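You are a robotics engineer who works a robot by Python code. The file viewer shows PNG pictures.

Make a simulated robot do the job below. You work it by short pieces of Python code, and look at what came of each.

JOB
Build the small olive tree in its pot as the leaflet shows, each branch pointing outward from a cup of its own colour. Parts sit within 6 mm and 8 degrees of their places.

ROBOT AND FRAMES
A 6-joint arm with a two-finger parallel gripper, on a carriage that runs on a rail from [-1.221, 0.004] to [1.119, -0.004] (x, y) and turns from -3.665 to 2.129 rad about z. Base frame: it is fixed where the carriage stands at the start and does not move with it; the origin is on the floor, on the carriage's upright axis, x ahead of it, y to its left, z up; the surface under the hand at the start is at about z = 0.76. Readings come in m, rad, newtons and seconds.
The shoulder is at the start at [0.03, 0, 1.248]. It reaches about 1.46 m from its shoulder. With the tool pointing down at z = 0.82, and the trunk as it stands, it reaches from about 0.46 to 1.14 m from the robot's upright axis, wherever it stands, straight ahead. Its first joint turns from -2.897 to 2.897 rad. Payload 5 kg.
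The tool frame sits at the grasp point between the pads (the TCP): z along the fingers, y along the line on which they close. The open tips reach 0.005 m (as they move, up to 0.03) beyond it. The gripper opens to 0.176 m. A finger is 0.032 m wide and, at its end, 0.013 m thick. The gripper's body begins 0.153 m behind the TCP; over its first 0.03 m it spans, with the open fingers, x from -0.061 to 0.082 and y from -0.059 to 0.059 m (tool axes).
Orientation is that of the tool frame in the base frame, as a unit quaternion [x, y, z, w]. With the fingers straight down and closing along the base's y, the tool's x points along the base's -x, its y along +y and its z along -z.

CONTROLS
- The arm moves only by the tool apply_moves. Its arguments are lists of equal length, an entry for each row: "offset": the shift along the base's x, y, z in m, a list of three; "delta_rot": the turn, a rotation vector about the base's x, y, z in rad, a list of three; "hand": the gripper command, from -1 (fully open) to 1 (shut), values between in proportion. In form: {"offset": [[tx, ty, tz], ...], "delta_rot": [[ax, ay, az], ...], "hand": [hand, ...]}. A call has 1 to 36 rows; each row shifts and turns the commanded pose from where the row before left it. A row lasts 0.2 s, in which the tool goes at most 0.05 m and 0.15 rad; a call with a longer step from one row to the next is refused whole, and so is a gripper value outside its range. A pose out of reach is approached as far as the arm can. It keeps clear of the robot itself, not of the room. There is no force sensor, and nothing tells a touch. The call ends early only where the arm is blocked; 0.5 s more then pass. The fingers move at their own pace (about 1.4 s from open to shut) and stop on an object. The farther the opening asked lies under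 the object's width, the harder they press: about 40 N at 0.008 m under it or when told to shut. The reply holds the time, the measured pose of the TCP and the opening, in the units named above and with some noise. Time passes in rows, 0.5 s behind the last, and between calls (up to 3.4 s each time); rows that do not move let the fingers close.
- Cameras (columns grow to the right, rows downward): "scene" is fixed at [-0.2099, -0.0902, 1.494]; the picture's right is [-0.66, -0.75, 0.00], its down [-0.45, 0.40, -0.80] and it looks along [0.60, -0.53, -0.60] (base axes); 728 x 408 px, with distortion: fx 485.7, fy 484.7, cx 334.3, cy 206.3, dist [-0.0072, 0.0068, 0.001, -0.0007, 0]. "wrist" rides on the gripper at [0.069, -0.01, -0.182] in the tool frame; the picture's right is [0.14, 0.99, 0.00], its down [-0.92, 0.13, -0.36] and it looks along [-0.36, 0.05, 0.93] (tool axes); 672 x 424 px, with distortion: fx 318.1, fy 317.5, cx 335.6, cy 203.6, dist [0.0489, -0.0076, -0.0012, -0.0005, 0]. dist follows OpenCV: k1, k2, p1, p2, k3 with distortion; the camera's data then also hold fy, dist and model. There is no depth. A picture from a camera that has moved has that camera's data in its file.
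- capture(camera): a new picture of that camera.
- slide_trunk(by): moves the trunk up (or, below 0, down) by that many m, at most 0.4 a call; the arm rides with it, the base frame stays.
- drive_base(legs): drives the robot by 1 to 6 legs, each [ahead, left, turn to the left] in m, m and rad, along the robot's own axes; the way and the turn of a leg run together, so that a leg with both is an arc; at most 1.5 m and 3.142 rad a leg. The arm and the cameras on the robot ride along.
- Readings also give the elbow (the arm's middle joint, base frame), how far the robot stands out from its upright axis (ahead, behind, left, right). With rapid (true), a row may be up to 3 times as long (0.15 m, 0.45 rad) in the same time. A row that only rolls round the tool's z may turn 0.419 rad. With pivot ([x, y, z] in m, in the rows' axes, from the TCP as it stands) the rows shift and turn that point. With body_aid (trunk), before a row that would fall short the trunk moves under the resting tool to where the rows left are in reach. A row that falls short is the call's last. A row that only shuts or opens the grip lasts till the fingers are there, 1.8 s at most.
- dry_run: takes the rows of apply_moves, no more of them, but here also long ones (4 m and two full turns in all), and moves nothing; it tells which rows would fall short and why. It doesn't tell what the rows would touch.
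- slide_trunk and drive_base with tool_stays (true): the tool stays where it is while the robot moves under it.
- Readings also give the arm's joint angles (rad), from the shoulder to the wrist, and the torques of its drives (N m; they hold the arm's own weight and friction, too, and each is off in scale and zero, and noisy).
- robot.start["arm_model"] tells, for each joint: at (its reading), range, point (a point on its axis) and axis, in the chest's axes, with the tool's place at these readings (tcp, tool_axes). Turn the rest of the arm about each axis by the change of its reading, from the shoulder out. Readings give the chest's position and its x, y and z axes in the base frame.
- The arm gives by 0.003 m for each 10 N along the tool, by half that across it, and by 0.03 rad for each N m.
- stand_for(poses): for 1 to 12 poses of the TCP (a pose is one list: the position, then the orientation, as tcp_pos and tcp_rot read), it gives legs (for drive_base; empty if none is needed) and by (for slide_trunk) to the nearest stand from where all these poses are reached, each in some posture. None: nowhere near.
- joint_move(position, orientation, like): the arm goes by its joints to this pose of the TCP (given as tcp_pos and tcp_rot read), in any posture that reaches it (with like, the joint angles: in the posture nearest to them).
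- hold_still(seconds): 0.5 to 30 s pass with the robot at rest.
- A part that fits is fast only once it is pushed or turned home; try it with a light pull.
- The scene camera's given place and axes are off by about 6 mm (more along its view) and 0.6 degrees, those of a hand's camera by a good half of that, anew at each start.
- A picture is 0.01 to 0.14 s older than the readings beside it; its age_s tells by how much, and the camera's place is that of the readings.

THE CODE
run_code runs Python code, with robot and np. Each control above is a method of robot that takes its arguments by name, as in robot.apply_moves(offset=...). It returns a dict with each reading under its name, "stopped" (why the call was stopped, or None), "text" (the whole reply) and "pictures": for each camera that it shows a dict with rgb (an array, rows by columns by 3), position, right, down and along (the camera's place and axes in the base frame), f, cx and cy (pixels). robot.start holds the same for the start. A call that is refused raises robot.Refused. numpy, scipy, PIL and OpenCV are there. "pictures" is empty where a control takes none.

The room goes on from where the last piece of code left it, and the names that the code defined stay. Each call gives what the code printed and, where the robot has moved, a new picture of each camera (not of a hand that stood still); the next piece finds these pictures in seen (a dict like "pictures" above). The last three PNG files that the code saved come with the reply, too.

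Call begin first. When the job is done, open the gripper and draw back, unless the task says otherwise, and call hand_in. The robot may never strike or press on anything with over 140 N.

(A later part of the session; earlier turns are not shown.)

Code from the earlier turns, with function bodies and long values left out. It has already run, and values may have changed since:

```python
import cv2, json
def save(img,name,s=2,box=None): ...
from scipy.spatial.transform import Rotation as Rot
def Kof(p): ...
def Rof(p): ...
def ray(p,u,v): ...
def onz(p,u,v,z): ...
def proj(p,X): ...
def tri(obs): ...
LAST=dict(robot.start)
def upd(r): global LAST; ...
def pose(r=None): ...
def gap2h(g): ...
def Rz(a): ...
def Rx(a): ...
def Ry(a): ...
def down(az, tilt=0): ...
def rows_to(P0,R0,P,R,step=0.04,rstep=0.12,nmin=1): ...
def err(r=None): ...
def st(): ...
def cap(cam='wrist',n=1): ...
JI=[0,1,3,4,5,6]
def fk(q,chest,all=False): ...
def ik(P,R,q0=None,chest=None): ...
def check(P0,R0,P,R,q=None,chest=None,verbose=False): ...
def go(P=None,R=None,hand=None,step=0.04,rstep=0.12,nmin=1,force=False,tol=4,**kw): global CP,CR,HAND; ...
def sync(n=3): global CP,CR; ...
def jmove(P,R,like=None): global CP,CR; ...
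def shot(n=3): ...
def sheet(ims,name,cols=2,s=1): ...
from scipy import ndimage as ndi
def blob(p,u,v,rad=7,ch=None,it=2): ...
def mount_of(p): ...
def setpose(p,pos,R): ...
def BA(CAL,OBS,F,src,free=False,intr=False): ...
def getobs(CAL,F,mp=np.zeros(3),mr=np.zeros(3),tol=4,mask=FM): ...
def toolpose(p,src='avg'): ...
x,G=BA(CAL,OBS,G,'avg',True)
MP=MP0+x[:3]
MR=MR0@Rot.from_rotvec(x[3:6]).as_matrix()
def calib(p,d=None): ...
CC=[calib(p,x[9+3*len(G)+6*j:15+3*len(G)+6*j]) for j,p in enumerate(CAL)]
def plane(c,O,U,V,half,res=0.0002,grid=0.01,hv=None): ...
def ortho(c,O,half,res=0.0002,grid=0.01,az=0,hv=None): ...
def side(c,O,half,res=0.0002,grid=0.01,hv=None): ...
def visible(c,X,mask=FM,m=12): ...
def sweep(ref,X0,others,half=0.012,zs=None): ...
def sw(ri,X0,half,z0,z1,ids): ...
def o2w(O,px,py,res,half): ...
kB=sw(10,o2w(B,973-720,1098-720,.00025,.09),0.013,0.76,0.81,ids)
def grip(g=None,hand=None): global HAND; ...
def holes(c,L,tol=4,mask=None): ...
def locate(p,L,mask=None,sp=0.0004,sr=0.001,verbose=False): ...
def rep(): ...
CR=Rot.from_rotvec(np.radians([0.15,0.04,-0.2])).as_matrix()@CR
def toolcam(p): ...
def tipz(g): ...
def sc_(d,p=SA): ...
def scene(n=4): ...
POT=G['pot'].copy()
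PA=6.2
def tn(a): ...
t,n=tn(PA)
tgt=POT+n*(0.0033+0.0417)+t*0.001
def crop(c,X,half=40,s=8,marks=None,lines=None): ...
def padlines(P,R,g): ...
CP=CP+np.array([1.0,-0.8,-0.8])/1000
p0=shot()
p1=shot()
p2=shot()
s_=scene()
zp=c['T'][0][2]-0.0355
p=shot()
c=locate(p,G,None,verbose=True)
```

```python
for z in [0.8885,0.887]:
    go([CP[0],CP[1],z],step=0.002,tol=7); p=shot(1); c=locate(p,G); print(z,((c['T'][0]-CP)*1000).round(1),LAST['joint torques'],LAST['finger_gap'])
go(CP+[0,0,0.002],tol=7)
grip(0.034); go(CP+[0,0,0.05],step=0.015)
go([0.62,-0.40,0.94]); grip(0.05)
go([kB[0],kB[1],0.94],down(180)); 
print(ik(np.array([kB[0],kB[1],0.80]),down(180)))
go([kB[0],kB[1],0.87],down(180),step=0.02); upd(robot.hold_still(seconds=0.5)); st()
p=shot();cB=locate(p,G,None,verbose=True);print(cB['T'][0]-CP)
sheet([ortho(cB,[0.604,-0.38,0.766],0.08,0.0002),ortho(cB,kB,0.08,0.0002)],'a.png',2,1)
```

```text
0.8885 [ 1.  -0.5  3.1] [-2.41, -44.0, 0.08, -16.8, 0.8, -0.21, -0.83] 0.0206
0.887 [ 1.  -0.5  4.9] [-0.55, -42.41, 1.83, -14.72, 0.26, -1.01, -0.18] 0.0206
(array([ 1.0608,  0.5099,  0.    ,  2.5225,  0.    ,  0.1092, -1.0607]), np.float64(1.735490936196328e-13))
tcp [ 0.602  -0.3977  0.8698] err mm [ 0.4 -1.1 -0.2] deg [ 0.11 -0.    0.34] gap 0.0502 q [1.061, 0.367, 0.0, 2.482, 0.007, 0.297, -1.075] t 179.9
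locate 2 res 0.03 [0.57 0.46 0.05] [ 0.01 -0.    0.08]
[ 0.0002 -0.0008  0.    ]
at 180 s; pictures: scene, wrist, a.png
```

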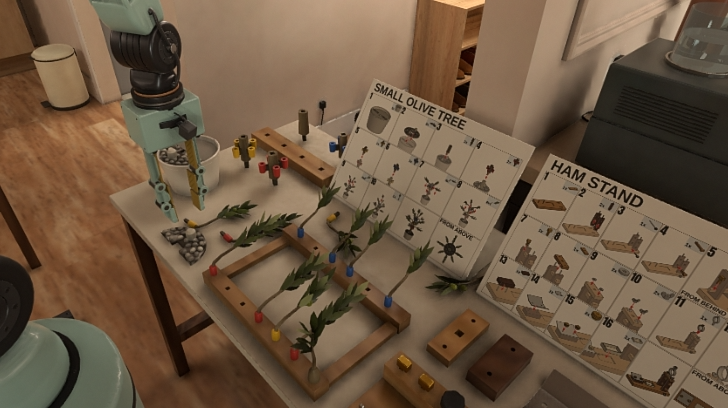

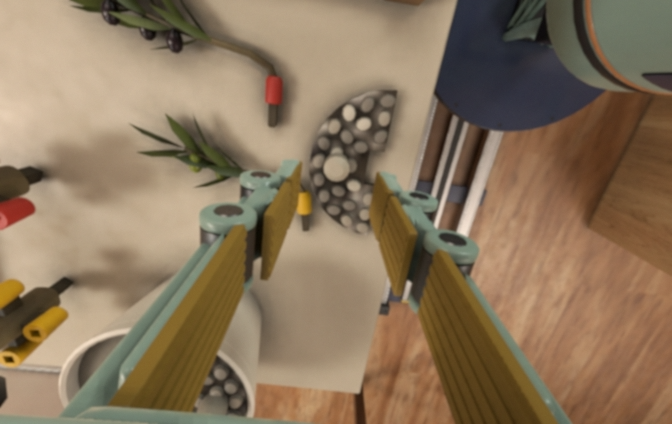

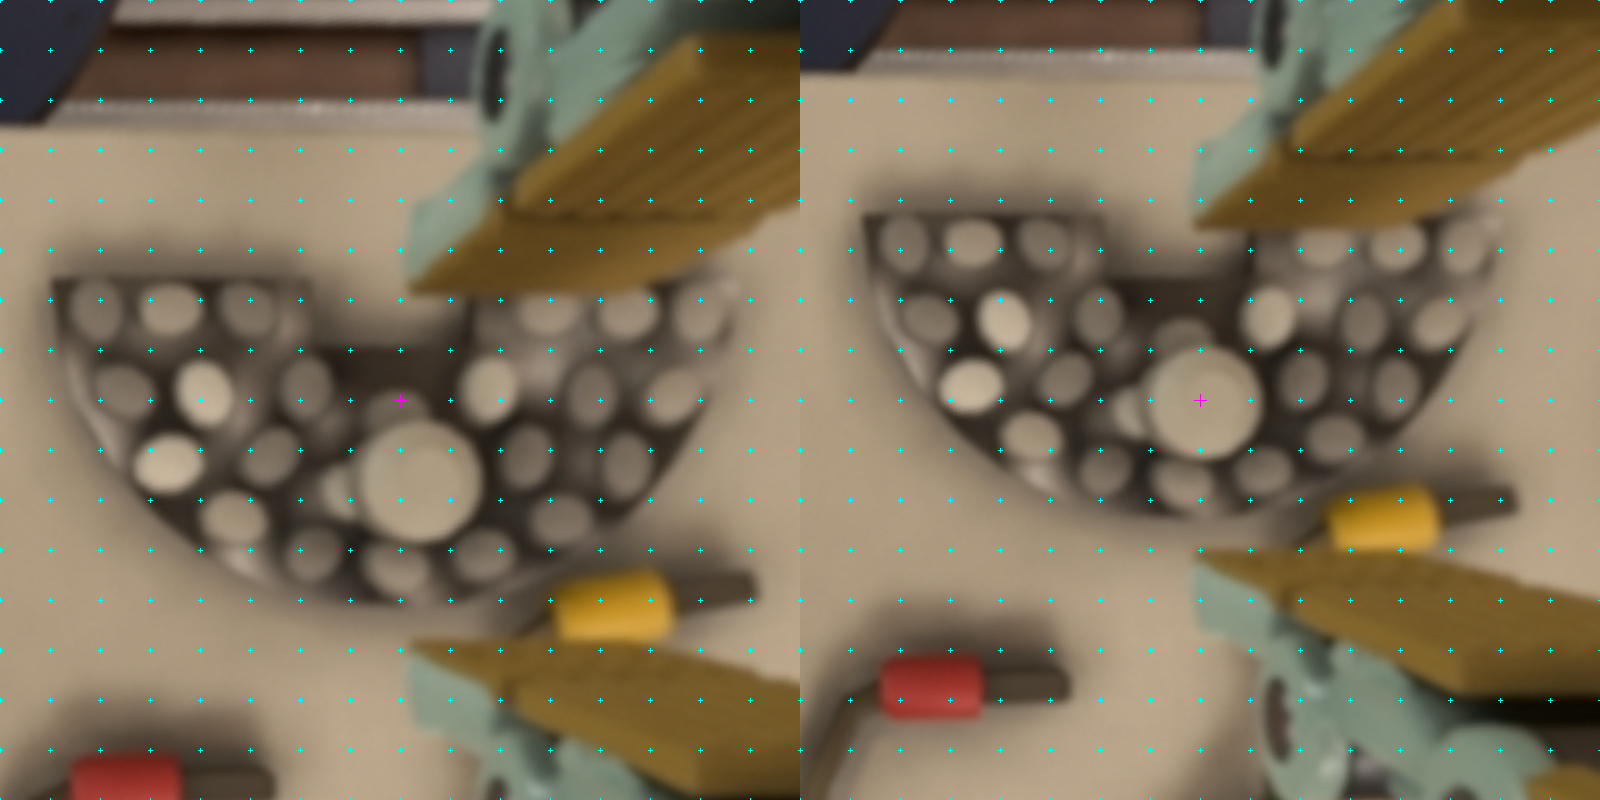

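```python
grip(0.036)
go([0.602,-0.3963,0.825],step=0.02); go([0.602,-0.3963,0.806],step=0.006); st(); print(LAST['joint torques'])
go([0.602,-0.3963,0.8012],step=0.002); st(); print(LAST['joint torques'])
print(grip(hand=1.0)); upd(robot.hold_still(seconds=0.5)); st(); print(LAST['joint torques'])
p0=shot()
go(CP+[0,0,0.012],step=0.002); upd(robot.hold_still(seconds=1.0)); st(); p2=shot(); s_=scene()
sheet([q['rgb'][50:290,230:450] for q in (p0,p2)],'a.png',3,2.6)
```

```text
tcp [ 0.6014 -0.3962  0.8077] err mm [-0.6  0.1  1.7] deg [ 0.11 -0.    0.34] gap 0.036 q [1.059, 0.496, 0.0, 2.515, 0.016, 0.134, -1.082] t 182.7
[-1.21, -39.58, 1.94, -8.24, 0.29, -0.51, -0.3]
tcp [ 0.6038 -0.3974  0.8029] err mm [ 1.8 -1.1  1.7] deg [ 0.11 -0.    0.34] gap 0.036 q [1.059, 0.506, 0.0, 2.517, 0.017, 0.12, -1.084] t 183.6
[-3.05, -41.13, 1.65, -7.06, 0.17, -0.59, -0.26]
0.0208
tcp [ 0.6038 -0.3975  0.8027] err mm [ 1.8 -1.2  1.5] deg [ 0.11 -0.    0.34] gap 0.0208 q [1.059, 0.506, 0.0, 2.517, 0.019, 0.12, -1.086] t 184.8
[-1.44, -41.69, 0.55, -8.09, 0.56, -0.75, -0.4]
tcp [ 0.6029 -0.3959  0.8144] err mm [0.9 0.4 1.2] deg [ 0.11 -0.    0.34] gap 0.0208 q [1.059, 0.482, 0.0, 2.512, 0.014, 0.15, -1.08] t 187.7
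at 188 s; pictures: scene, wrist, a.png
```

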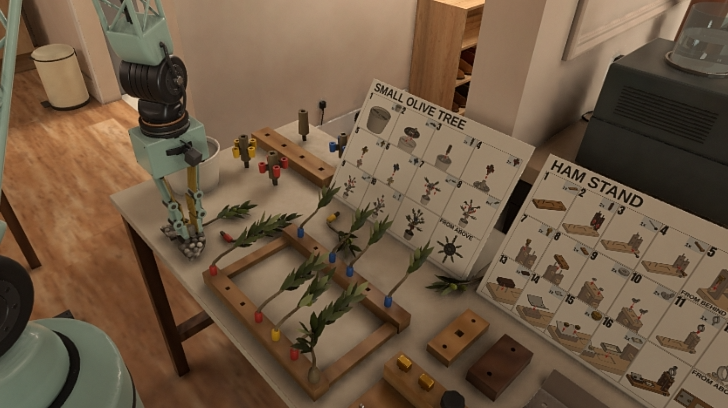

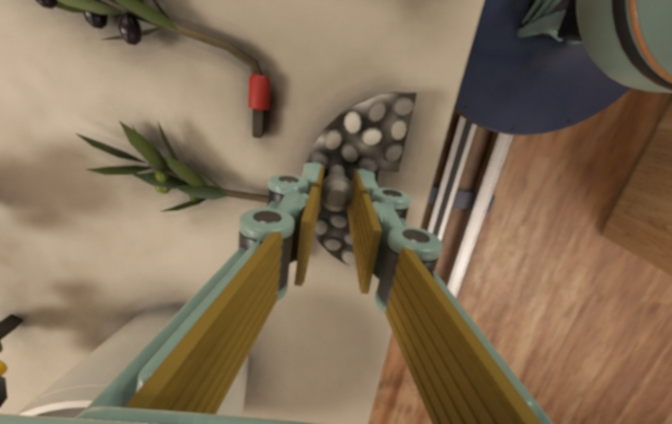

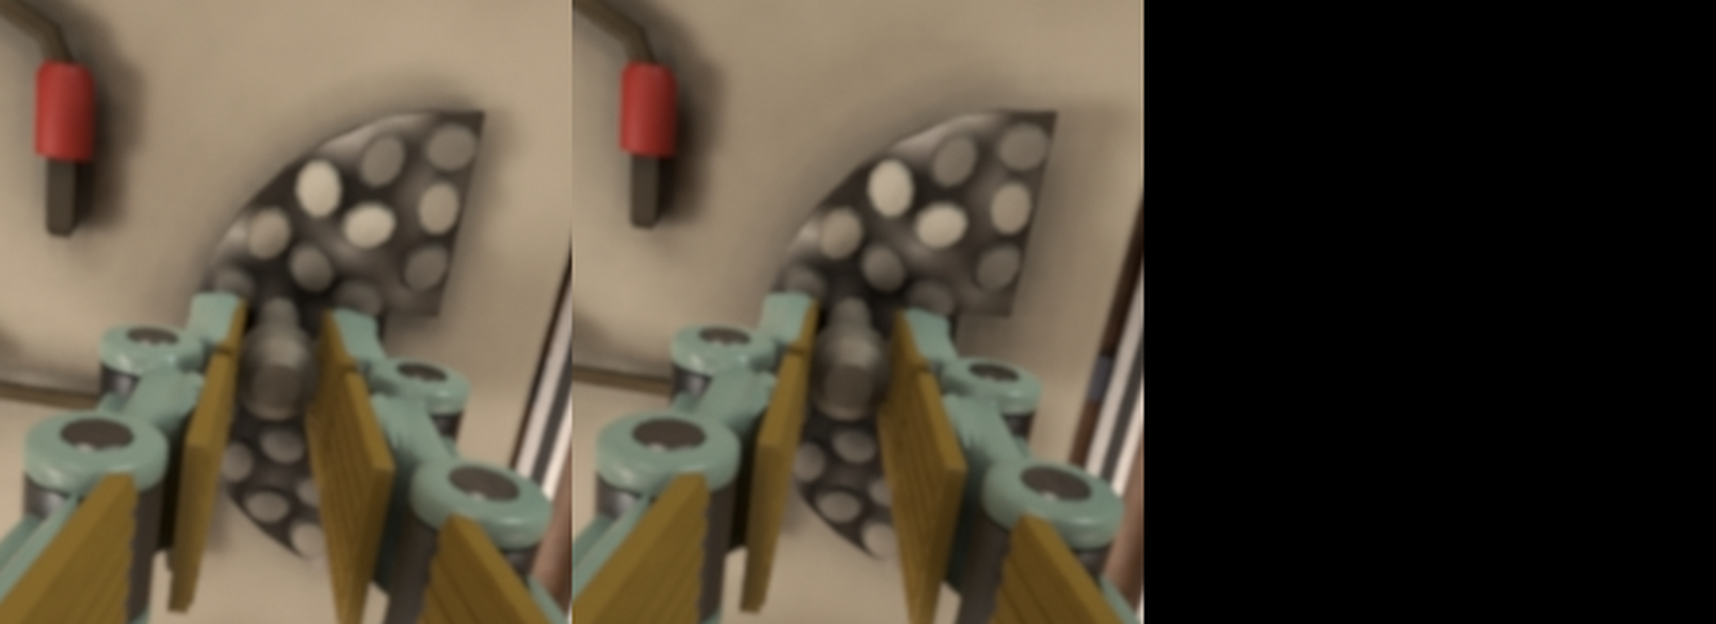

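```python
go([CP[0],CP[1],0.945],step=0.015); print(LAST['finger_gap'])
assert LAST['finger_gap']>0.019
tgt=POT-n*(0.003+0.041)-t*0.0015
go([tgt[0],tgt[1],0.945],down(180+PA),step=0.02)
go([tgt[0],tgt[1],0.908],step=0.008); upd(robot.hold_still(seconds=0.5)); st()
p=shot();c=locate(p,G,None,verbose=True);print(c['T'][0]-CP)
zp=c['T'][0][2]-0.036
sheet([ortho(c,[POT[0],POT[1],zp],0.08,0.0002,az=PA),ortho(c,[POT[0],POT[1],0.8565],0.08,0.0002,az=PA)],'a.png',2,1)
```

```text
0.0208
tcp [ 0.8028 -0.5577  0.9071] err mm [ 0.6  0.3 -0.9] deg [-0.01  0.11 -0.01] gap 0.0208 q [0.92, 0.541, 0.0, 1.936, -0.003, 0.667, -1.026] t 194.8
locate 7 res 0.21 [0.32 0.4  0.38] [-0.05  0.06 -0.01]
[ 0.     -0.0002 -0.0002]
at 195 s; pictures: scene, wrist, a.png
```

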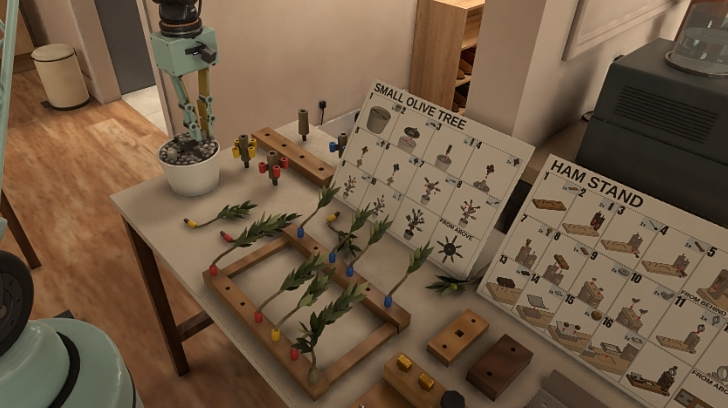

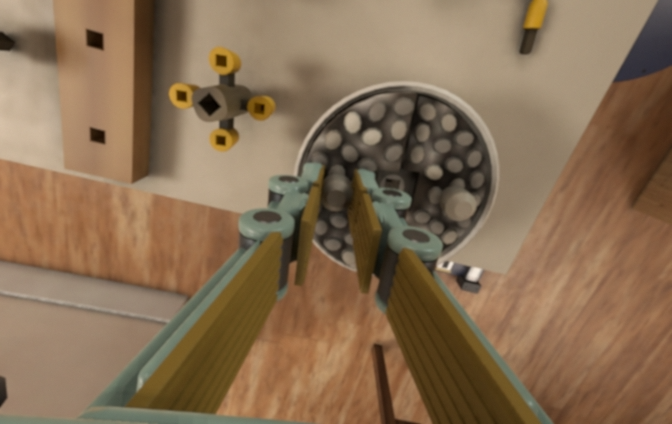

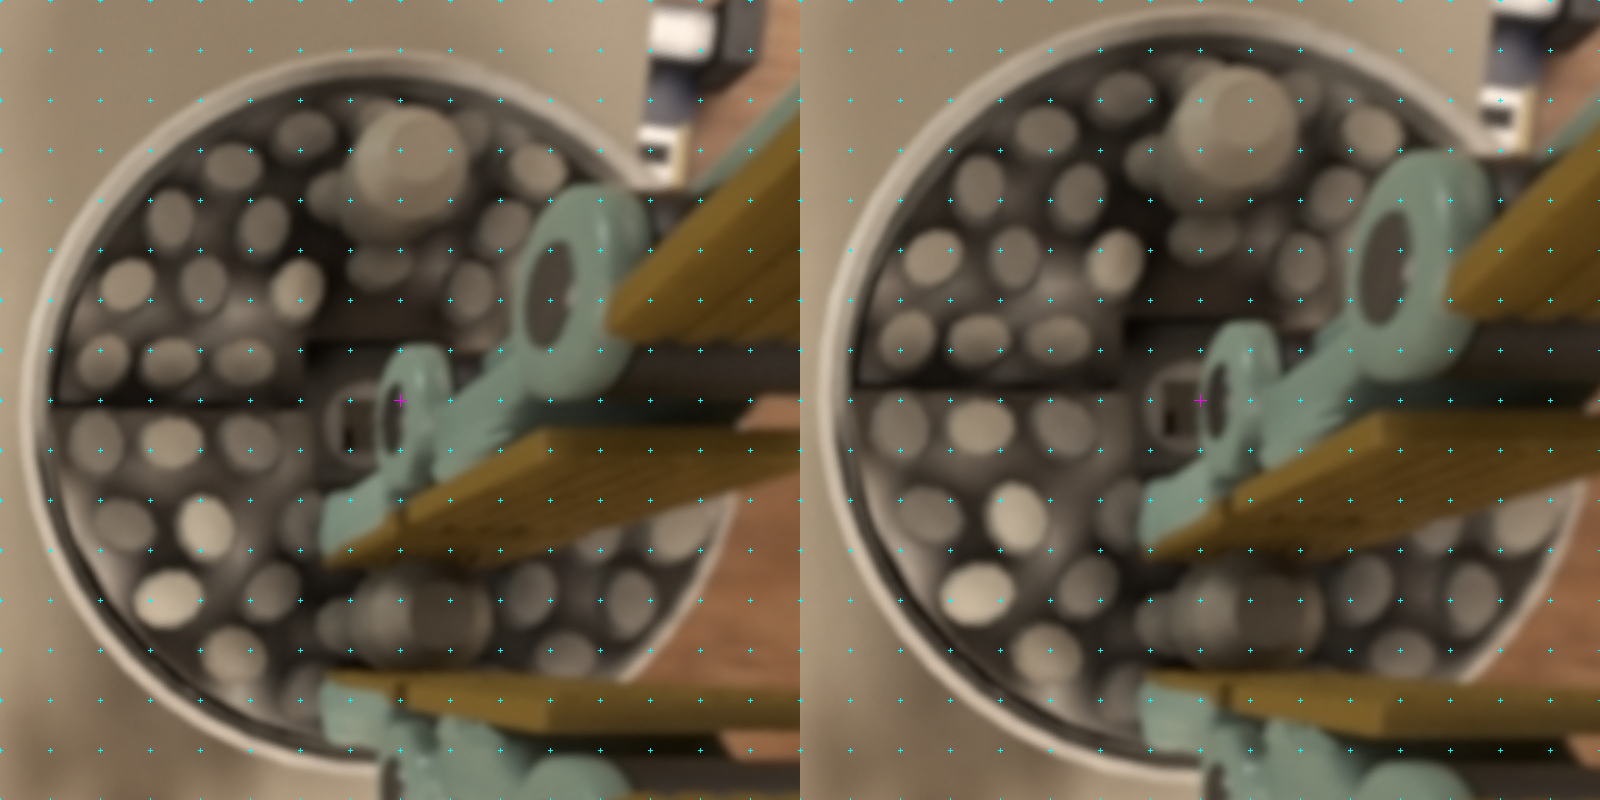

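```python
go(CP-n*0.0013+t*0.0007)
for z in [0.900,0.896,0.893,0.891,0.8895]:
    go([CP[0],CP[1],z],step=0.002); p=shot(1); c=locate(p,G); print(z,((c['T'][0]-CP)*1000).round(1),LAST['joint torques'],LAST['finger_gap'])
    if (c['T'][0]-CP)[2]>0.002: break
p=shot();c=locate(p,G,None,verbose=True)
sheet([ortho(c,[POT[0],POT[1],0.856],0.08,0.0002,az=PA),crop(scene(),POT,40,10)],'a.png',2,1)
```

```text
LARGE ERR (array([0.5684, 0.8963, 3.9   ]), array([-0.3431, -0.0186, -0.0119])) clock: 196.5
tcp_pos: [0.8036, -0.5583, 0.9039]
tcp_rot: [-0.054, 0.999, -0.003, 0.0]
finger_gap: 0.0208
joint angles: [0.92, 0.548, 0.0, 1.937, -0.005, 0.653, -1.025]
joint torques: [-2.38, -47.1, 0.72, -18.85, 0.15, -1.24, -0.33]
elbow: [0.6087, -0.3008, 1.5793]
joints allow a turn about the tool's z of: [4.014, -1.92]
trunk travel left (down, up): [-0.015, 0.335]
robot x, y, heading: [0.3526, 0.0009, -0.003]
stands out: [0.999, 1.802, 0.337, 0.628]
chest position: [0.3506, -0.0015, 1.0508]
chest axes: [[1.0, -0.0014, 0.0002], [0.0014, 1.0, -0.0003], [-0.0002, 0.0003, 1.0]]
Traceback (most recent call last):
  File "code33", line 4, in <module>
    go([CP[0],CP[1],z],step=0.002); p=shot(1); c=locate(p,G); print(z,((c['T'][0]-CP)*1000).round(1),LAST['joint torques'],LAST['finger_gap'])
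    ~~^^^^^^^^^^^^^^^^^^^^^^^^^^^^
  File "code7", line 29, in go
    print('LARGE ERR',e,r['text']); raise RuntimeError('large error')
                                    ^^^^^^^^^^^^^^^^^^^^^^^^^^^^^^^^^
RuntimeError: large error
at 197 s; pictures: scene, wrist
```

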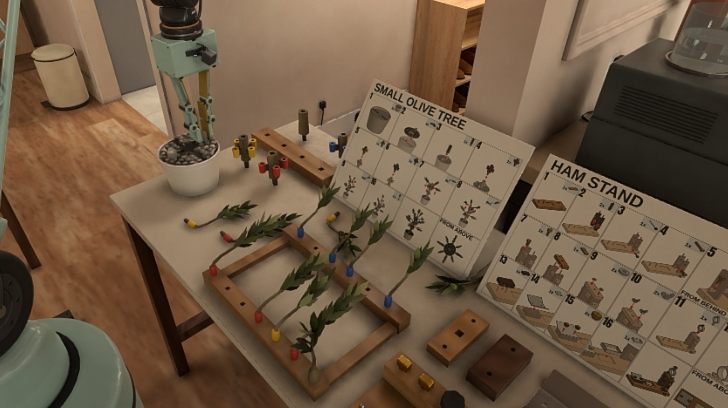

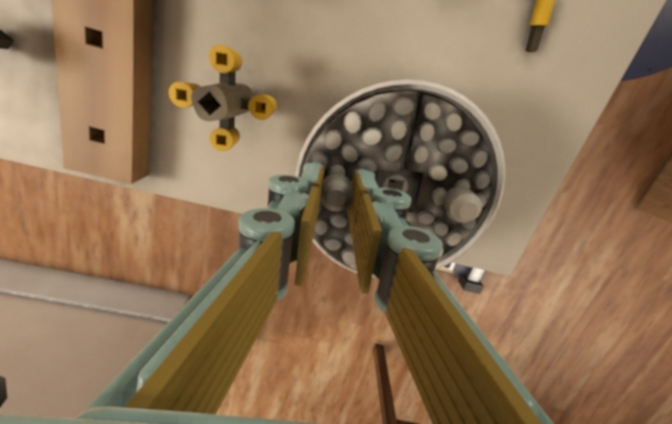

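```python
p=shot();c=locate(p,G,None,verbose=True);print(c['T'][0]-CP)
im1=ortho(c,[POT[0],POT[1],0.861],0.08,0.0002,az=PA)
go(CP+[0,0,0.006],step=0.002)
p=shot();c2=locate(p,G,None,verbose=True);print(c2['T'][0]-CP)
im2=ortho(c2,[POT[0],POT[1],c2['T'][0][2]-0.036],0.08,0.0002,az=PA)
for im in (im1,im2):
    cv2.circle(im,(400,400),int(71.3/0.2),(255,0,0),1);cv2.circle(im,(400,400),int(69/0.2),(0,255,0),1)
sheet([im1,im2],'a.png',2,1.15)
```

```text
locate 8 res 0.39 [ 0.44 -0.44  0.21] [ 0.01  0.07 -0.11]
[0.0005 0.0001 0.0044]
locate 8 res 0.34 [ 0.6  -0.27  1.11] [ 0.09  0.04 -0.02]
[0.0004 0.0001 0.001 ]
at 198 s; pictures: scene, wrist, a.png
```

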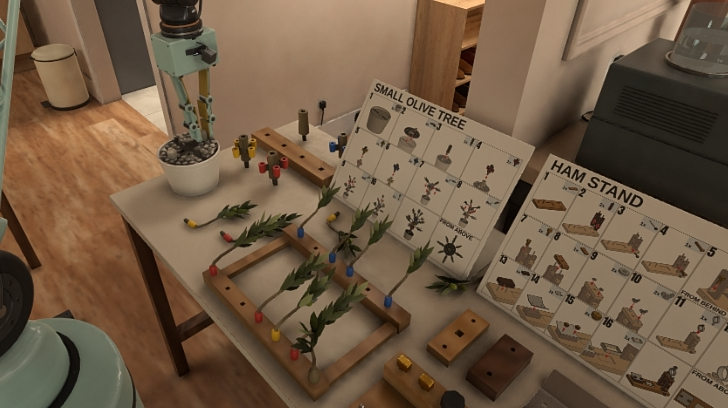

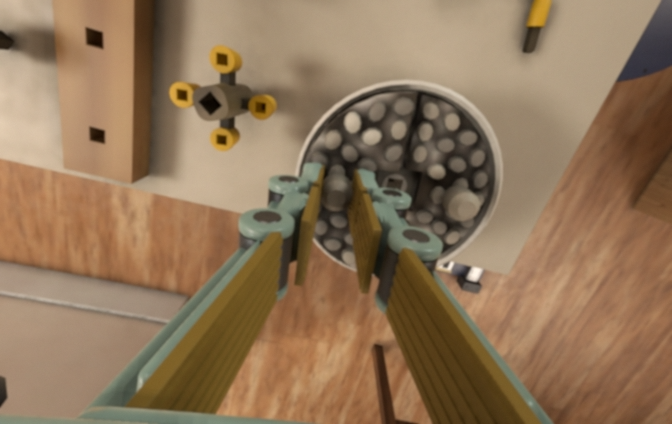

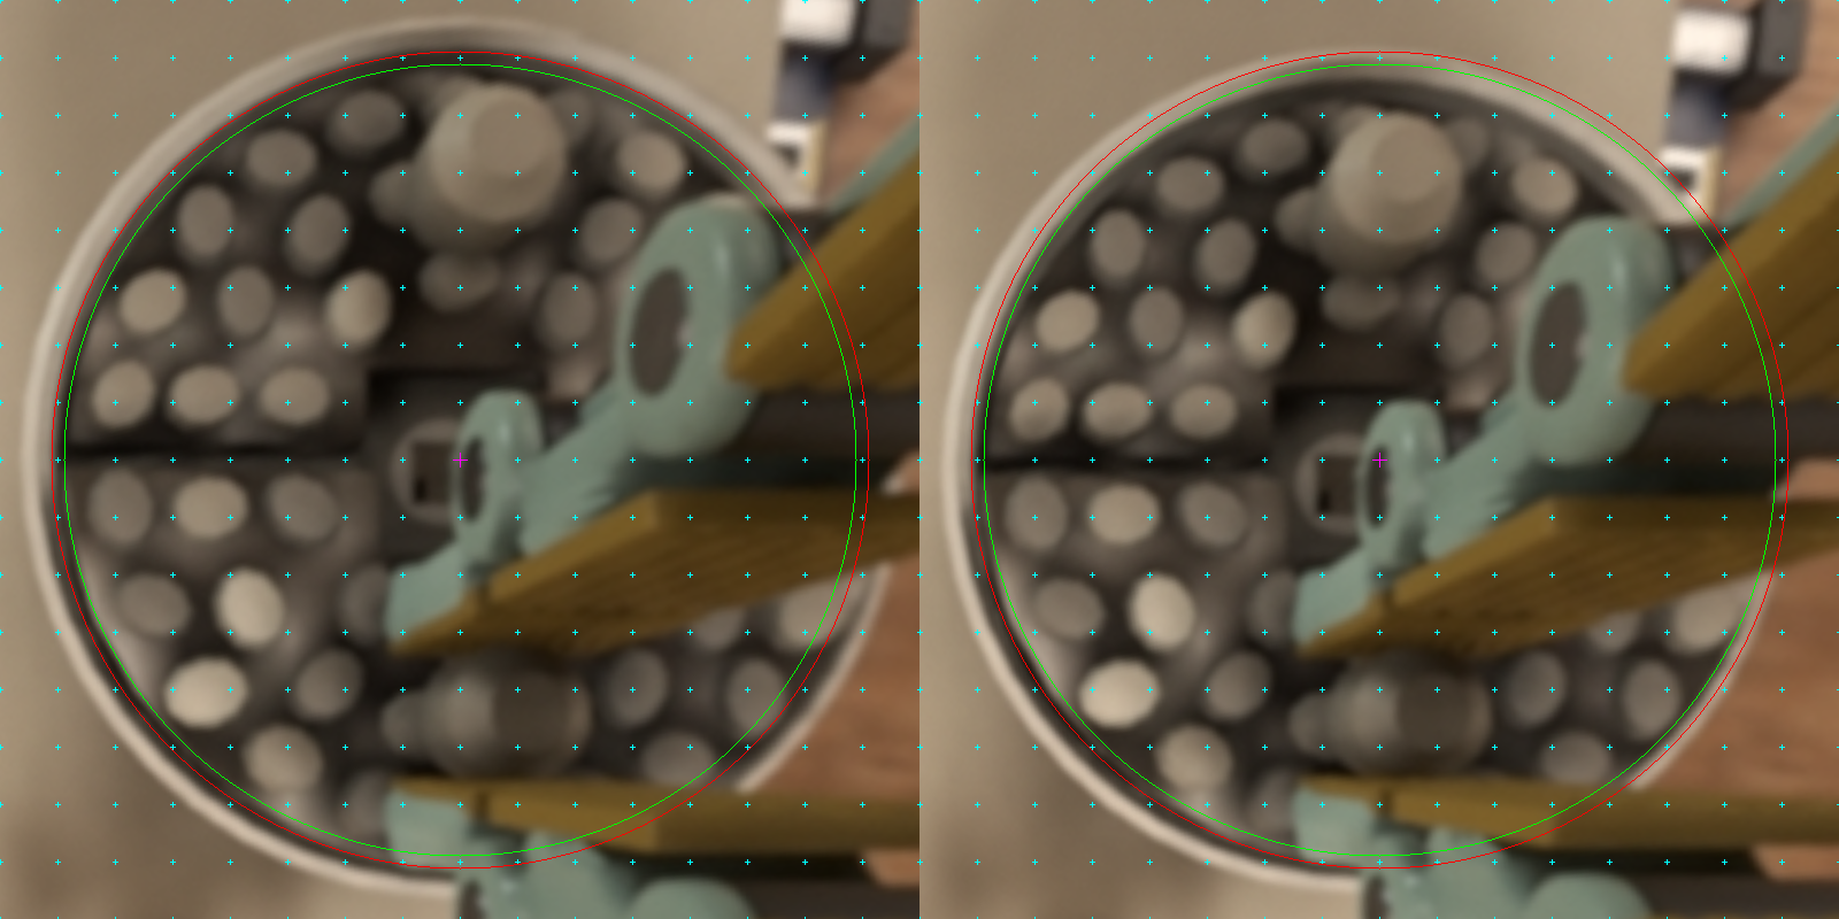

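```python
GL={k:G[k] for k in G if k!='pot'}
def probe(P,L=None,step=0.002,R=None,pr=True):
    go(P,R,step=step,tol=9); p=shot(1); c=locate(p,GL if L is None else L)
    e=(c['T'][0]-CP)*1000; a=np.degrees(Rot.from_matrix(c['T'][1]@CR.T).as_rotvec())
    if pr: print(CP,'e',e.round(1),'a',a.round(2),'tq',np.array(LAST['joint torques'])[JI],LAST['finger_gap'])
    return e,c
probe(CP+n*0.0015)
for z in [0.904,0.902,0.900,0.8985]:
    e,c=probe([CP[0],CP[1],z])
    if e[2]>2.5: break
sheet([ortho(c,[POT[0],POT[1],c['T'][0][2]-0.036],0.08,0.0002,az=PA),crop(scene(),POT,40,10)],'a.png',2,1)
```

```text
[ 0.8029 -0.5577  0.906 ] e [ 0.4 -0.2 -0.2] a [-0.09  0.27 -0.02] tq [ -1.66 -54.59 -22.63   0.2   -0.64  -0.28] 0.0208
[ 0.8029 -0.5577  0.904 ] e [ 0.5 -0.2  0.8] a [-0.08  0.25 -0.01] tq [ -0.96 -52.34 -23.43   0.21  -0.52  -0.28] 0.0208
[ 0.8029 -0.5577  0.902 ] e [ 0.5 -0.1  1.2] a [-0.06  0.26 -0.02] tq [ -1.1  -53.37 -21.71   0.25  -0.54  -0.22] 0.0208
[ 0.8029 -0.5577  0.9   ] e [ 0.6 -0.3 -0.1] a [-0.1   0.29 -0.02] tq [ -0.7  -53.25 -22.3    0.63  -0.45  -0.05] 0.0208
[ 0.8029 -0.5577  0.8985] e [ 0.6 -0.4 -0.1] a [-0.08  0.26 -0.02] tq [ -1.45 -53.39 -21.39   0.38  -0.41  -0.09] 0.0208
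at 201 s; pictures: scene, wrist, a.png
```

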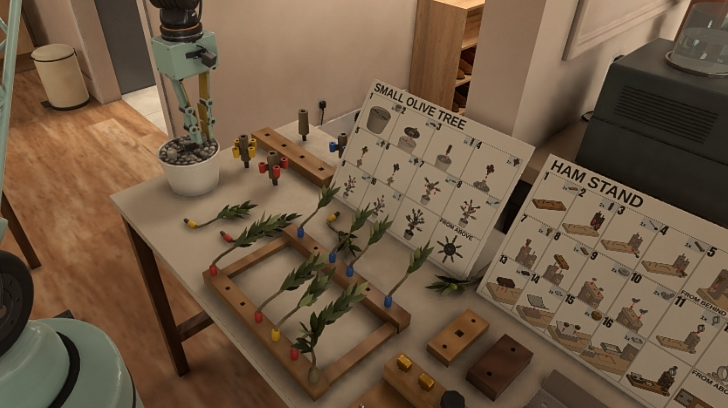

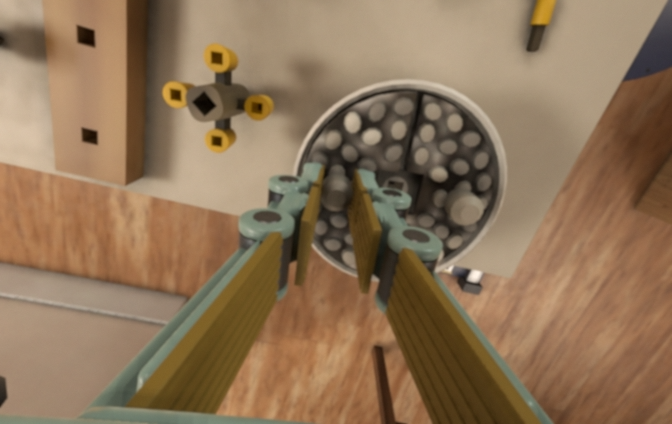

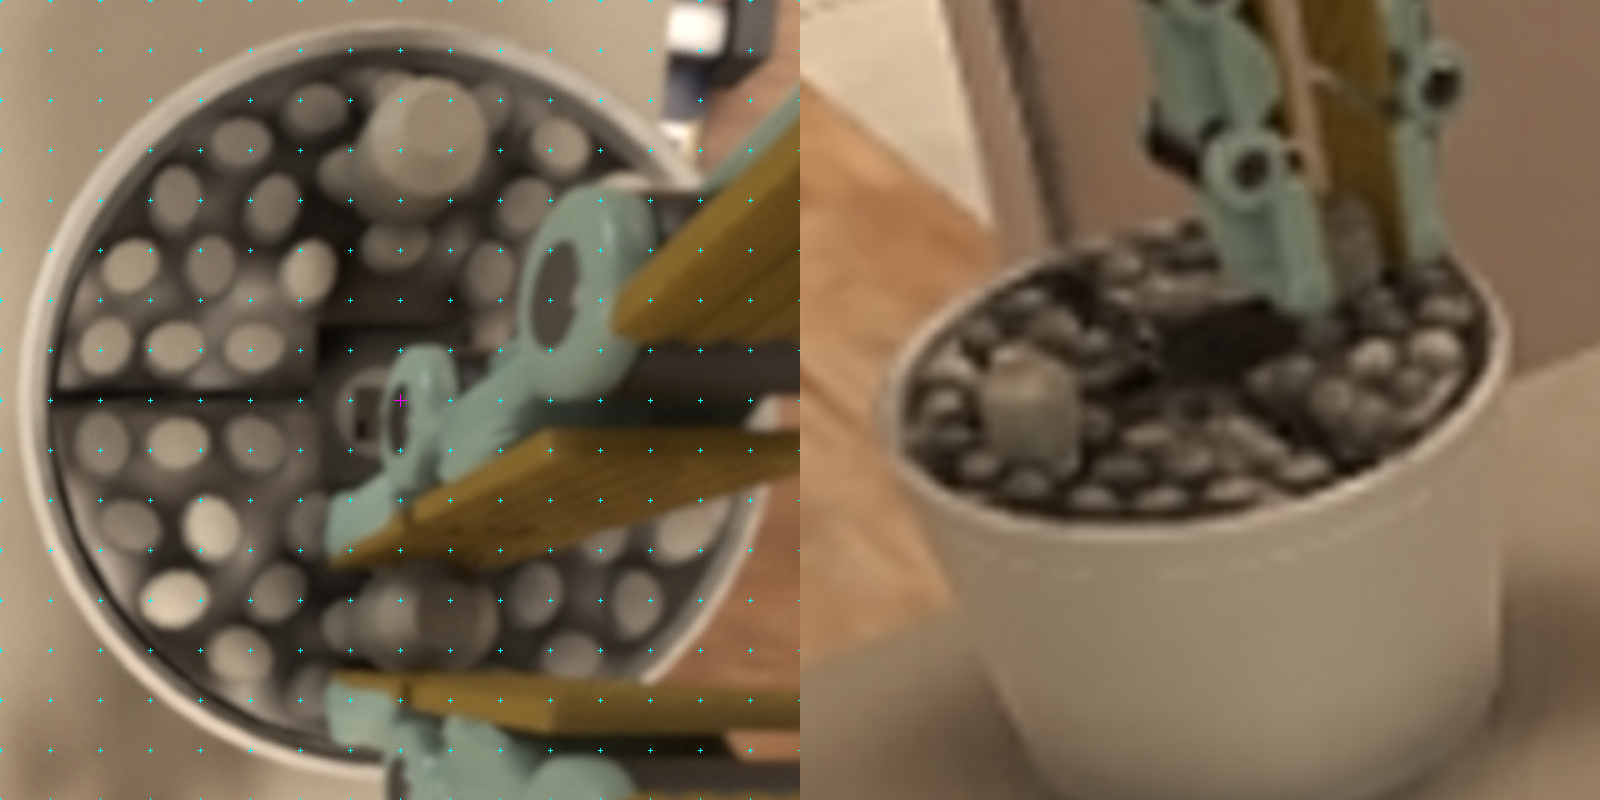

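```python
probe(CP-n*0.0008)
for z in [0.897,0.895,0.893,0.891,0.889]:
    e,c=probe([CP[0],CP[1],z])
    if e[2]>2.3: break
sheet([ortho(c,[POT[0],POT[1],c['T'][0][2]-0.036],0.08,0.0002,az=PA),crop(scene(),POT,40,10)],'a.png',2,1)
```

```text
[ 0.803  -0.5585  0.8985] e [0.5 0.5 0.3] a [-0.09  0.24 -0.03] tq [ -0.76 -53.88 -22.05   0.3   -0.13  -0.12] 0.0208
[ 0.803  -0.5585  0.897 ] e [-0.1 -0.3  0.2] a [-0.02  0.26 -0.04] tq [ -2.57 -53.41 -22.07   0.21  -0.35  -0.41] 0.0208
[ 0.803  -0.5585  0.895 ] e [-0.1 -0.3 -0.6] a [-0.11  0.29 -0.02] tq [ -3.12 -53.97 -22.48   0.31  -0.48  -0.45] 0.0208
[ 0.803  -0.5585  0.893 ] e [-0.1 -0.2  0.3] a [-0.06  0.3  -0.01] tq [ -2.63 -54.08 -21.95   0.06  -0.33  -0.17] 0.0208
[ 0.803  -0.5585  0.891 ] e [-0.2 -0.3  1.1] a [-0.    0.18 -0.01] tq [ -2.38 -52.67 -21.     0.06  -0.24  -0.11] 0.0208
[ 0.803  -0.5585  0.889 ] e [-0.2 -0.3  3. ] a [ 0.04  0.18 -0.02] tq [ -1.43 -47.42 -19.24  -0.03  -0.63  -0.29] 0.0208
at 204 s; pictures: scene, wrist, a.png
```

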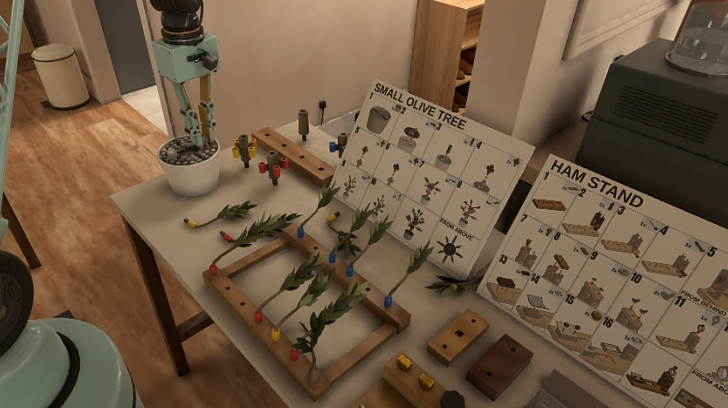

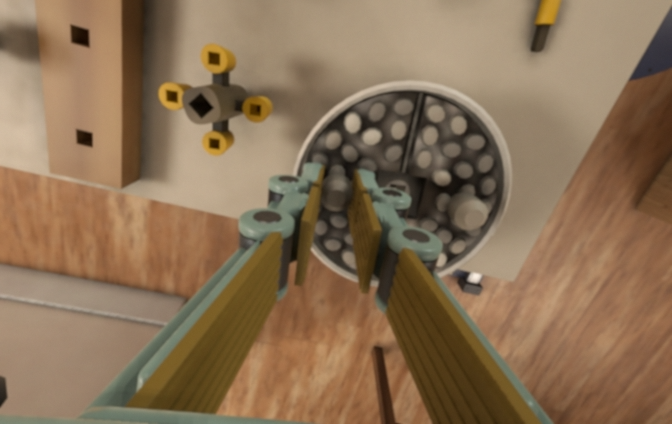

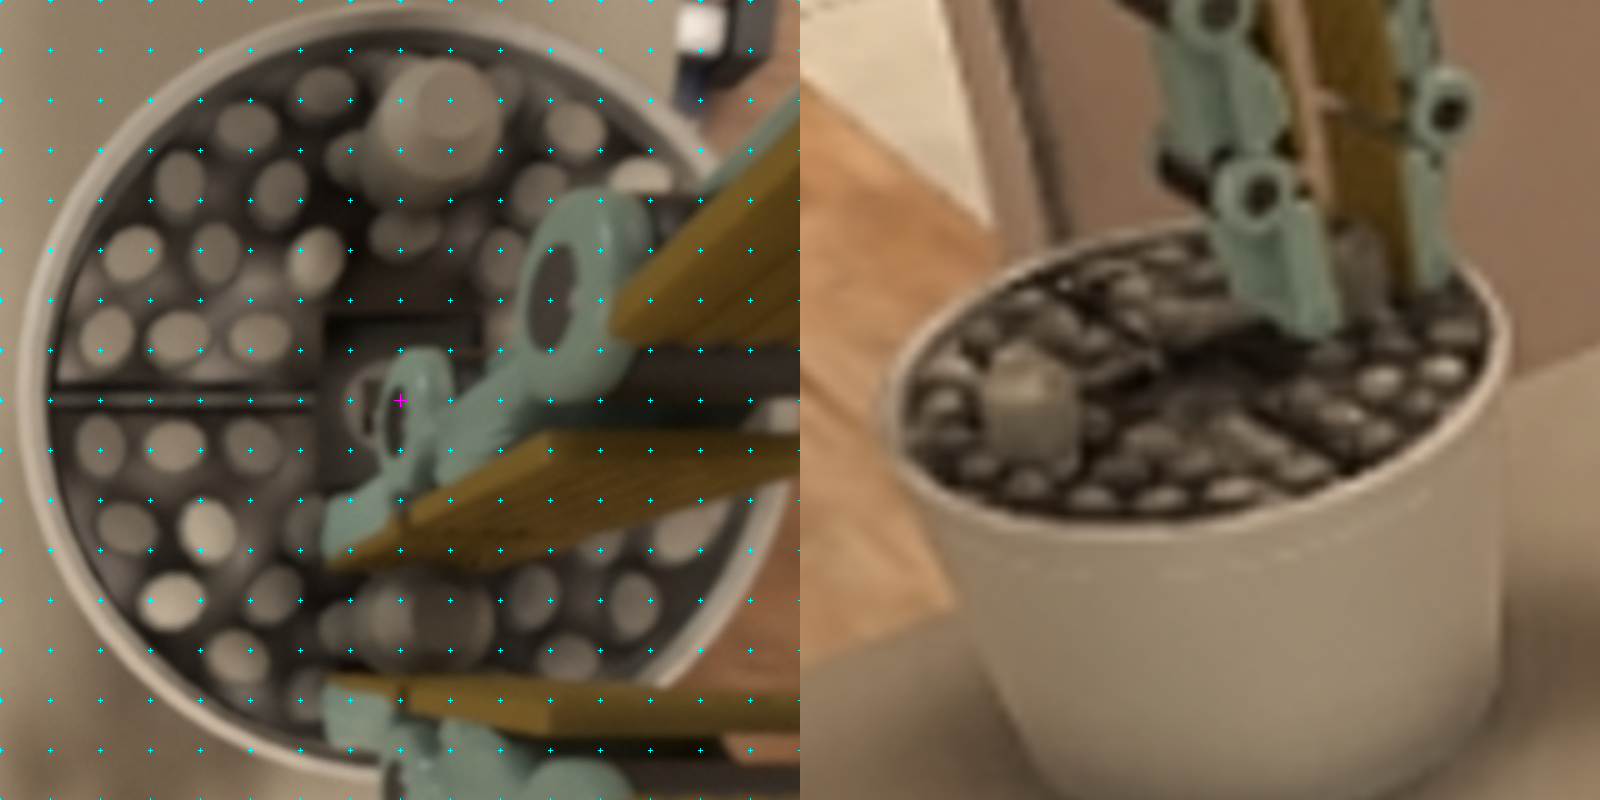

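```python
go(CP+[0,0,0.002],tol=7)
grip(0.034); go(CP+[0,0,0.06],step=0.015); grip(0.07)
def sample(c,X):
    uv=proj(c,X.reshape(-1,3)); g=c['rgb'].astype(float)
    return np.stack([ndi.map_coordinates(g[...,k],[uv[:,1],uv[:,0]],order=3,mode='nearest') for k in range(3)],-1).reshape(X.shape[:-1]+(3,))
def sqfit(c,X,th,a,R=np.eye(3),w=0.0022,it=4,fixa=False):
    # square hole in the plane through X spanned by R[:,0],R[:,1]; returns centre, angle(deg), side, rms
    X=np.array(X,float); s=np.linspace(-w,w,31); tt=np.linspace(-0.3,0.3,7)
    for k in range(it):
        rows=[];d=[];W=[]
        B=R@Rz(th); pts=[]
        for q in range(4):
            nn=B@Rz(90*q)[:,0];ta=B@Rz(90*q)[:,1]
            pts.append(X+nn*(a/2+s[None,:,None])+ta*(tt*a)[:,None,None])
        I=sample(c,np.array(pts)).max(-1); g=np.gradient(I,axis=-1)
        for q in range(4):
            for j,u in enumerate(tt):
                gg=g[q,j]; i=gg.argmax(); m=np.clip(gg-0.5*gg[i],0,None)
                lab,_=ndi.label(m>0); m=m*(lab==lab[i])
                if gg[i]<=0.2: continue
                e=(m*s).sum()/m.sum(); cq,sq=np.cos(q*np.pi/2),np.sin(q*np.pi/2)
                rows.append([cq,sq,-u*a,0 if fixa else 0.5]);d.append(e)
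        A=np.array(rows);d=np.array(d)
        sol=np.linalg.lstsq(A,d,rcond=None)[0]
        for _ in range(3):
            wt=1/np.sqrt(1+((A@sol-d)/0.0002)**2); sol=np.linalg.lstsq(A*wt[:,None],d*wt,rcond=None)[0]
        X=X+B[:,0]*sol[0]+B[:,1]*sol[1]; th+=np.degrees(sol[2]); a+=sol[3]
    return X,th,a,np.sqrt(np.mean((A@sol-d)**2))
for k,th in [('pot',6),('red',-20),('yel',51),('blue',-30),('plain',53)]:
    out=[sqfit(c,G[k],th,0.011) for c in CC if visible(c,G[k],m=8)]
    print(k,np.median([o[0] for o in out],0),'th',np.median([o[1] for o in out]).round(2),np.std([o[1] for o in out]).round(2),'a',np.median([o[2] for o in out]).round(5))
def arm_az(ks,ctr):
    a=[np.degrees(np.arctan2(*(G[k]-ctr)[[1,0]])) for k in ks]; return np.array(a)%90,[np.linalg.norm((G[k]-ctr)[:2]).round(4) for k in ks]
for pre,k in [('r','red'),('y','yel'),('u','blue')]:
    ks=[pre+str(i) for i in range(4)];ctr=np.mean([G[q] for q in ks],0);print(k,ctr,arm_az(ks,ctr))
go([0.78,-0.80,0.96],down(143))
go([G['plain'][0],G['plain'][1],0.91],down(143),step=0.02); upd(robot.hold_still(seconds=0.5)); st()
p=shot();c=locate(p,GL,None,verbose=True);print(c['T'][0]-CP)
print(sqfit(c,G['plain'],53,0.011))
save(ortho(c,G['plain'],0.03,0.0001,az=53),'a.png',1)
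```

```text
pot [ 0.799  -0.514   0.8496] th 6.15 0.48 a 0.01064
red [ 0.6538 -0.6645  0.8552] th -19.99 0.51 a 0.01044
yel [ 0.7721 -0.6566  0.8554] th 51.03 0.52 a 0.01033
blue [ 0.6063 -0.8599  0.8556] th -30.62 0.65 a 0.00995
plain [ 0.7799 -0.8645  0.8558] th 56.84 0.89 a 0.00981
red [ 0.6538 -0.6644  0.8315] (array([69.8109, 70.1142, 70.0838, 69.8828]), [np.float64(0.0289), np.float64(0.0288), np.float64(0.029), np.float64(0.0289)])
yel [ 0.772  -0.6566  0.8316] (array([6.0489, 5.8659, 5.8384, 5.7814]), [np.float64(0.0289), np.float64(0.0289), np.float64(0.029), np.float64(0.0289)])
blue [ 0.6064 -0.8598  0.8319] (array([59.5684, 59.4153, 59.4438, 59.4235]), [np.float64(0.0289), np.float64(0.0289), np.float64(0.0289), np.float64(0.0288)])
tcp [ 0.7804 -0.8646  0.9113] err mm [ 0.6 -0.3  1.3] deg [0.   0.   0.17] gap 0.0699 q [1.136, 0.86, 0.0, 1.236, 0.0, 1.045, -0.496] t 211.4
locate 5 res 0.12 [-0.65 -0.54 -0.61] [-0.01 -0.01  0.05]
[-0.0003 -0.0003 -0.    ]
(array([ 0.7801, -0.8642,  0.8558]), np.float64(57.83075837355699), np.float64(0.010525756807517132), np.float64(6.28767807479449e-05))
at 211 s; pictures: scene, wrist, a.png
```

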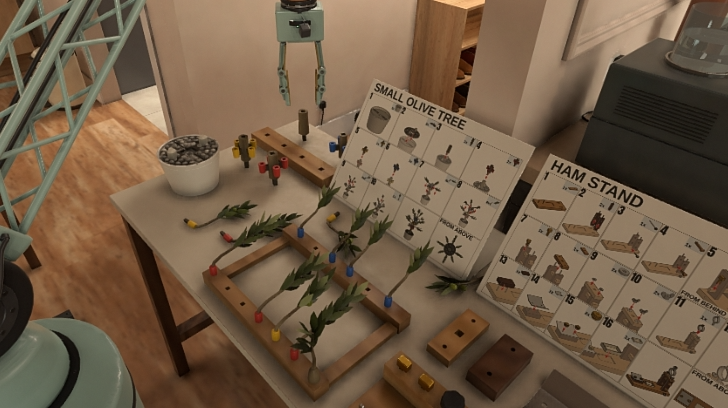

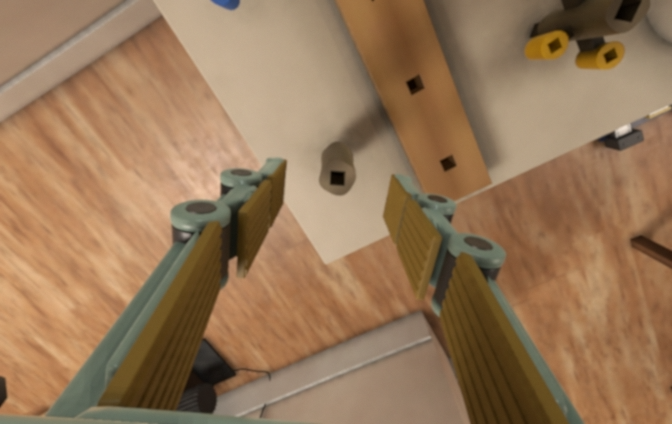

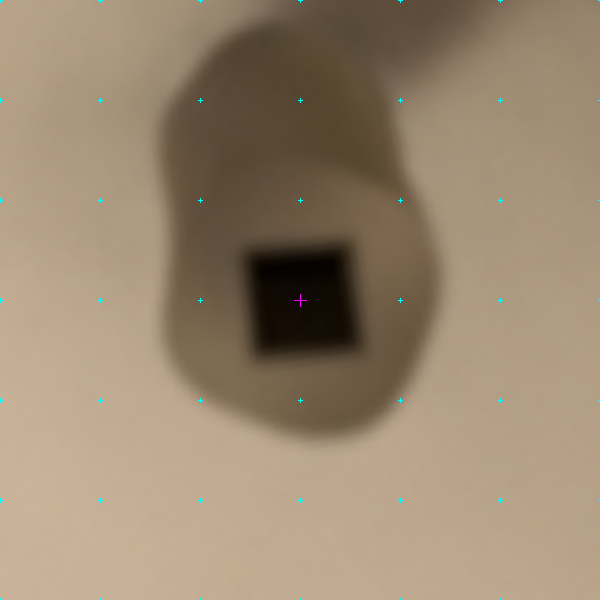

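```python
def intool(c,X): return c['T'][1].T@(np.array(X)-c['T'][0])
def centre_on(X0,th,a,L,ztool=None,want=(0,0),tol=0.0003,n=4,fit=None):
    for i in range(n):
        p=shot(2);c=locate(p,L); X,t2,a2,rms=(fit or sqfit)(c,X0,th,a)
        q=intool(c,X); print('hole',X,'th %.2f a %.4f rms %.5f'%(t2,a2,rms),'in tool mm',(q*1000).round(2),'e',((c['T'][0]-CP)*1000).round(1),np.degrees(Rot.from_matrix(c['T'][1]@CR.T).as_rotvec()).round(2))
        d=np.array([q[0]-want[0],q[1]-want[1],0])
        if abs(d[1])<tol and abs(d[0])<3*tol or i==n-1: return c,X,t2
        go(CP+c['T'][1]@d*0.8)
PL=np.array([0.7801,-0.8643,0.8558])
grip(0.05)
go([PL[0],PL[1],0.89],down(147.7),step=0.02)
go([PL[0],PL[1],0.845],step=0.01); st()
GL2={k:GL[k] for k in GL if k!='plain'}
c0,X0,th0=centre_on(PL,57.7,0.0106,GL2)
s0=scene(6)
save(crop(c0,PL,70,6),'a.png',1)
```

```text
tcp [ 0.7805 -0.8636  0.8465] err mm [0.4 0.7 1.5] deg [0.03 0.11 0.03] gap 0.0502 q [1.134, 0.911, 0.0, 1.272, 0.0, 0.958, -0.574] t 214.6
hole [ 0.7797 -0.8634  0.8558] th 57.82 a 0.0108 rms 0.00004 in tool mm [  0.58  -0.2  -11.46] e [ 0.2  0.8 -0.7] [0.05 0.06 0.01]
at 215 s; pictures: scene, wrist, a.png
```

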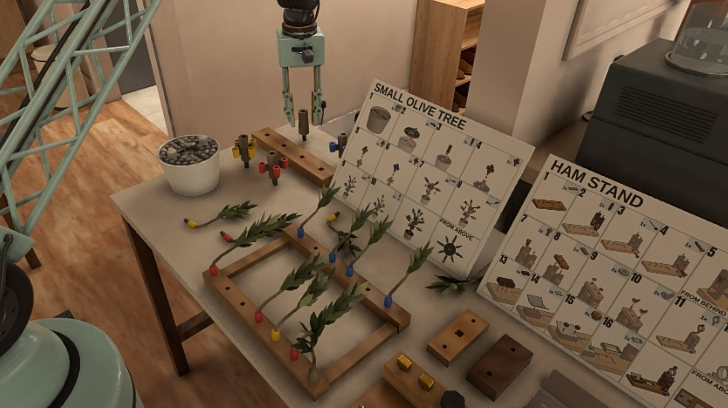

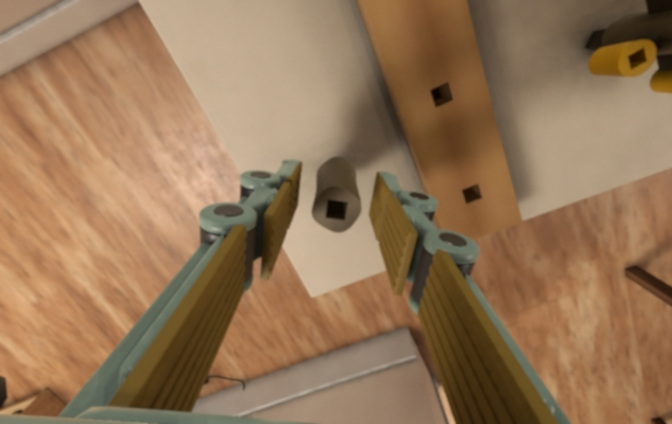

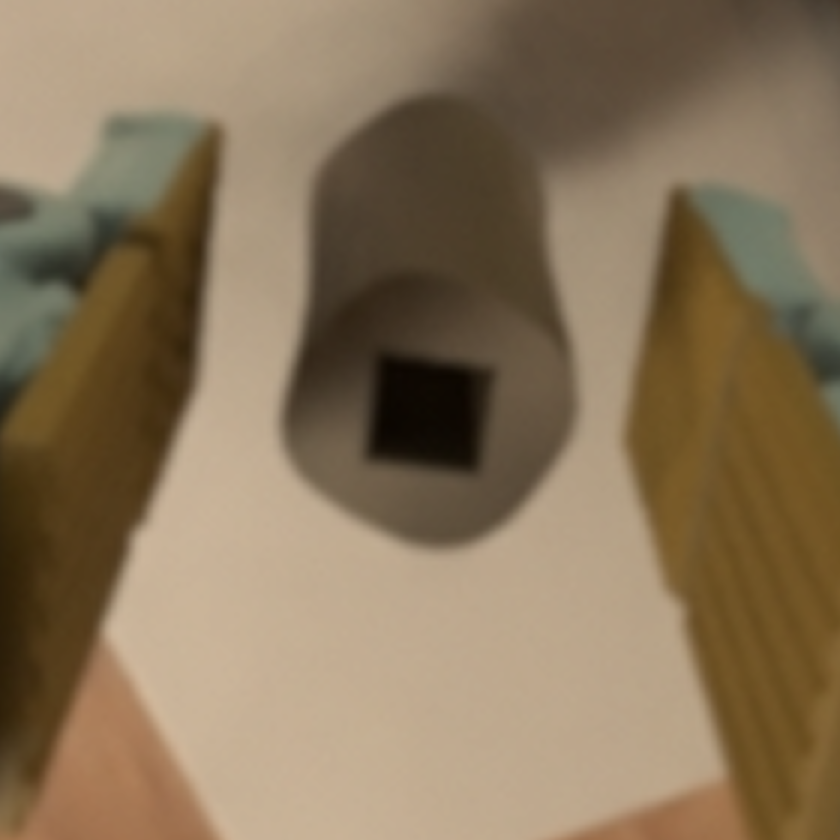

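```python
grip(0.034); print(grip(hand=1.0)); upd(robot.hold_still(seconds=0.5)); st()
def toolview(p,T=None):
    c=setpose(p,MP,MR);c['T']=(np.zeros(3),np.eye(3));return c
p=shot(3);c1=locate(p,GL2); s1=scene(6)
q0=intool(c0,X0)
print('before',sqfit(toolview(c0),q0,0,0.0108)); print('after',sqfit(toolview(c1),q0,0,0.0108))
go(CP+[0,0,0.01],step=0.003); p=shot(3);c2=locate(p,GL2)
print('lifted',sqfit(toolview(c2),q0,0,0.0108),LAST['finger_gap'])
sheet([plane(toolview(c),[0,0,0.03],[0,1,0],[0,0,1],0.03,0.00015,0.01,0.065) for c in (c0,c1,c2)],'a.png',3,1)
sheet([crop(s,PL-[0,0,.05],25,14) for s in (s0,s1)],'b.png',2,1)
```

```text
0.0289
tcp [ 0.7805 -0.8637  0.8463] err mm [0.4 0.6 1.3] deg [0.03 0.11 0.03] gap 0.0289 q [1.134, 0.911, 0.0, 1.272, 0.0, 0.958, -0.574] t 216.2
before (array([ 0.0006, -0.0002, -0.0115]), np.float64(-0.11163375892035887), np.float64(0.010851495629342817), np.float64(3.8748438787038295e-05))
after (array([ 0.0007, -0.0004, -0.0115]), np.float64(-0.6425847339789896), np.float64(0.010897796335750354), np.float64(0.00011134699340417951))
lifted (array([ 0.0007, -0.0003, -0.0115]), np.float64(-0.010415777169489512), np.float64(0.010977250195540139), np.float64(6.498213769531168e-05)) 0.0289
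at 217 s; pictures: scene, wrist, a.png, b.png
```

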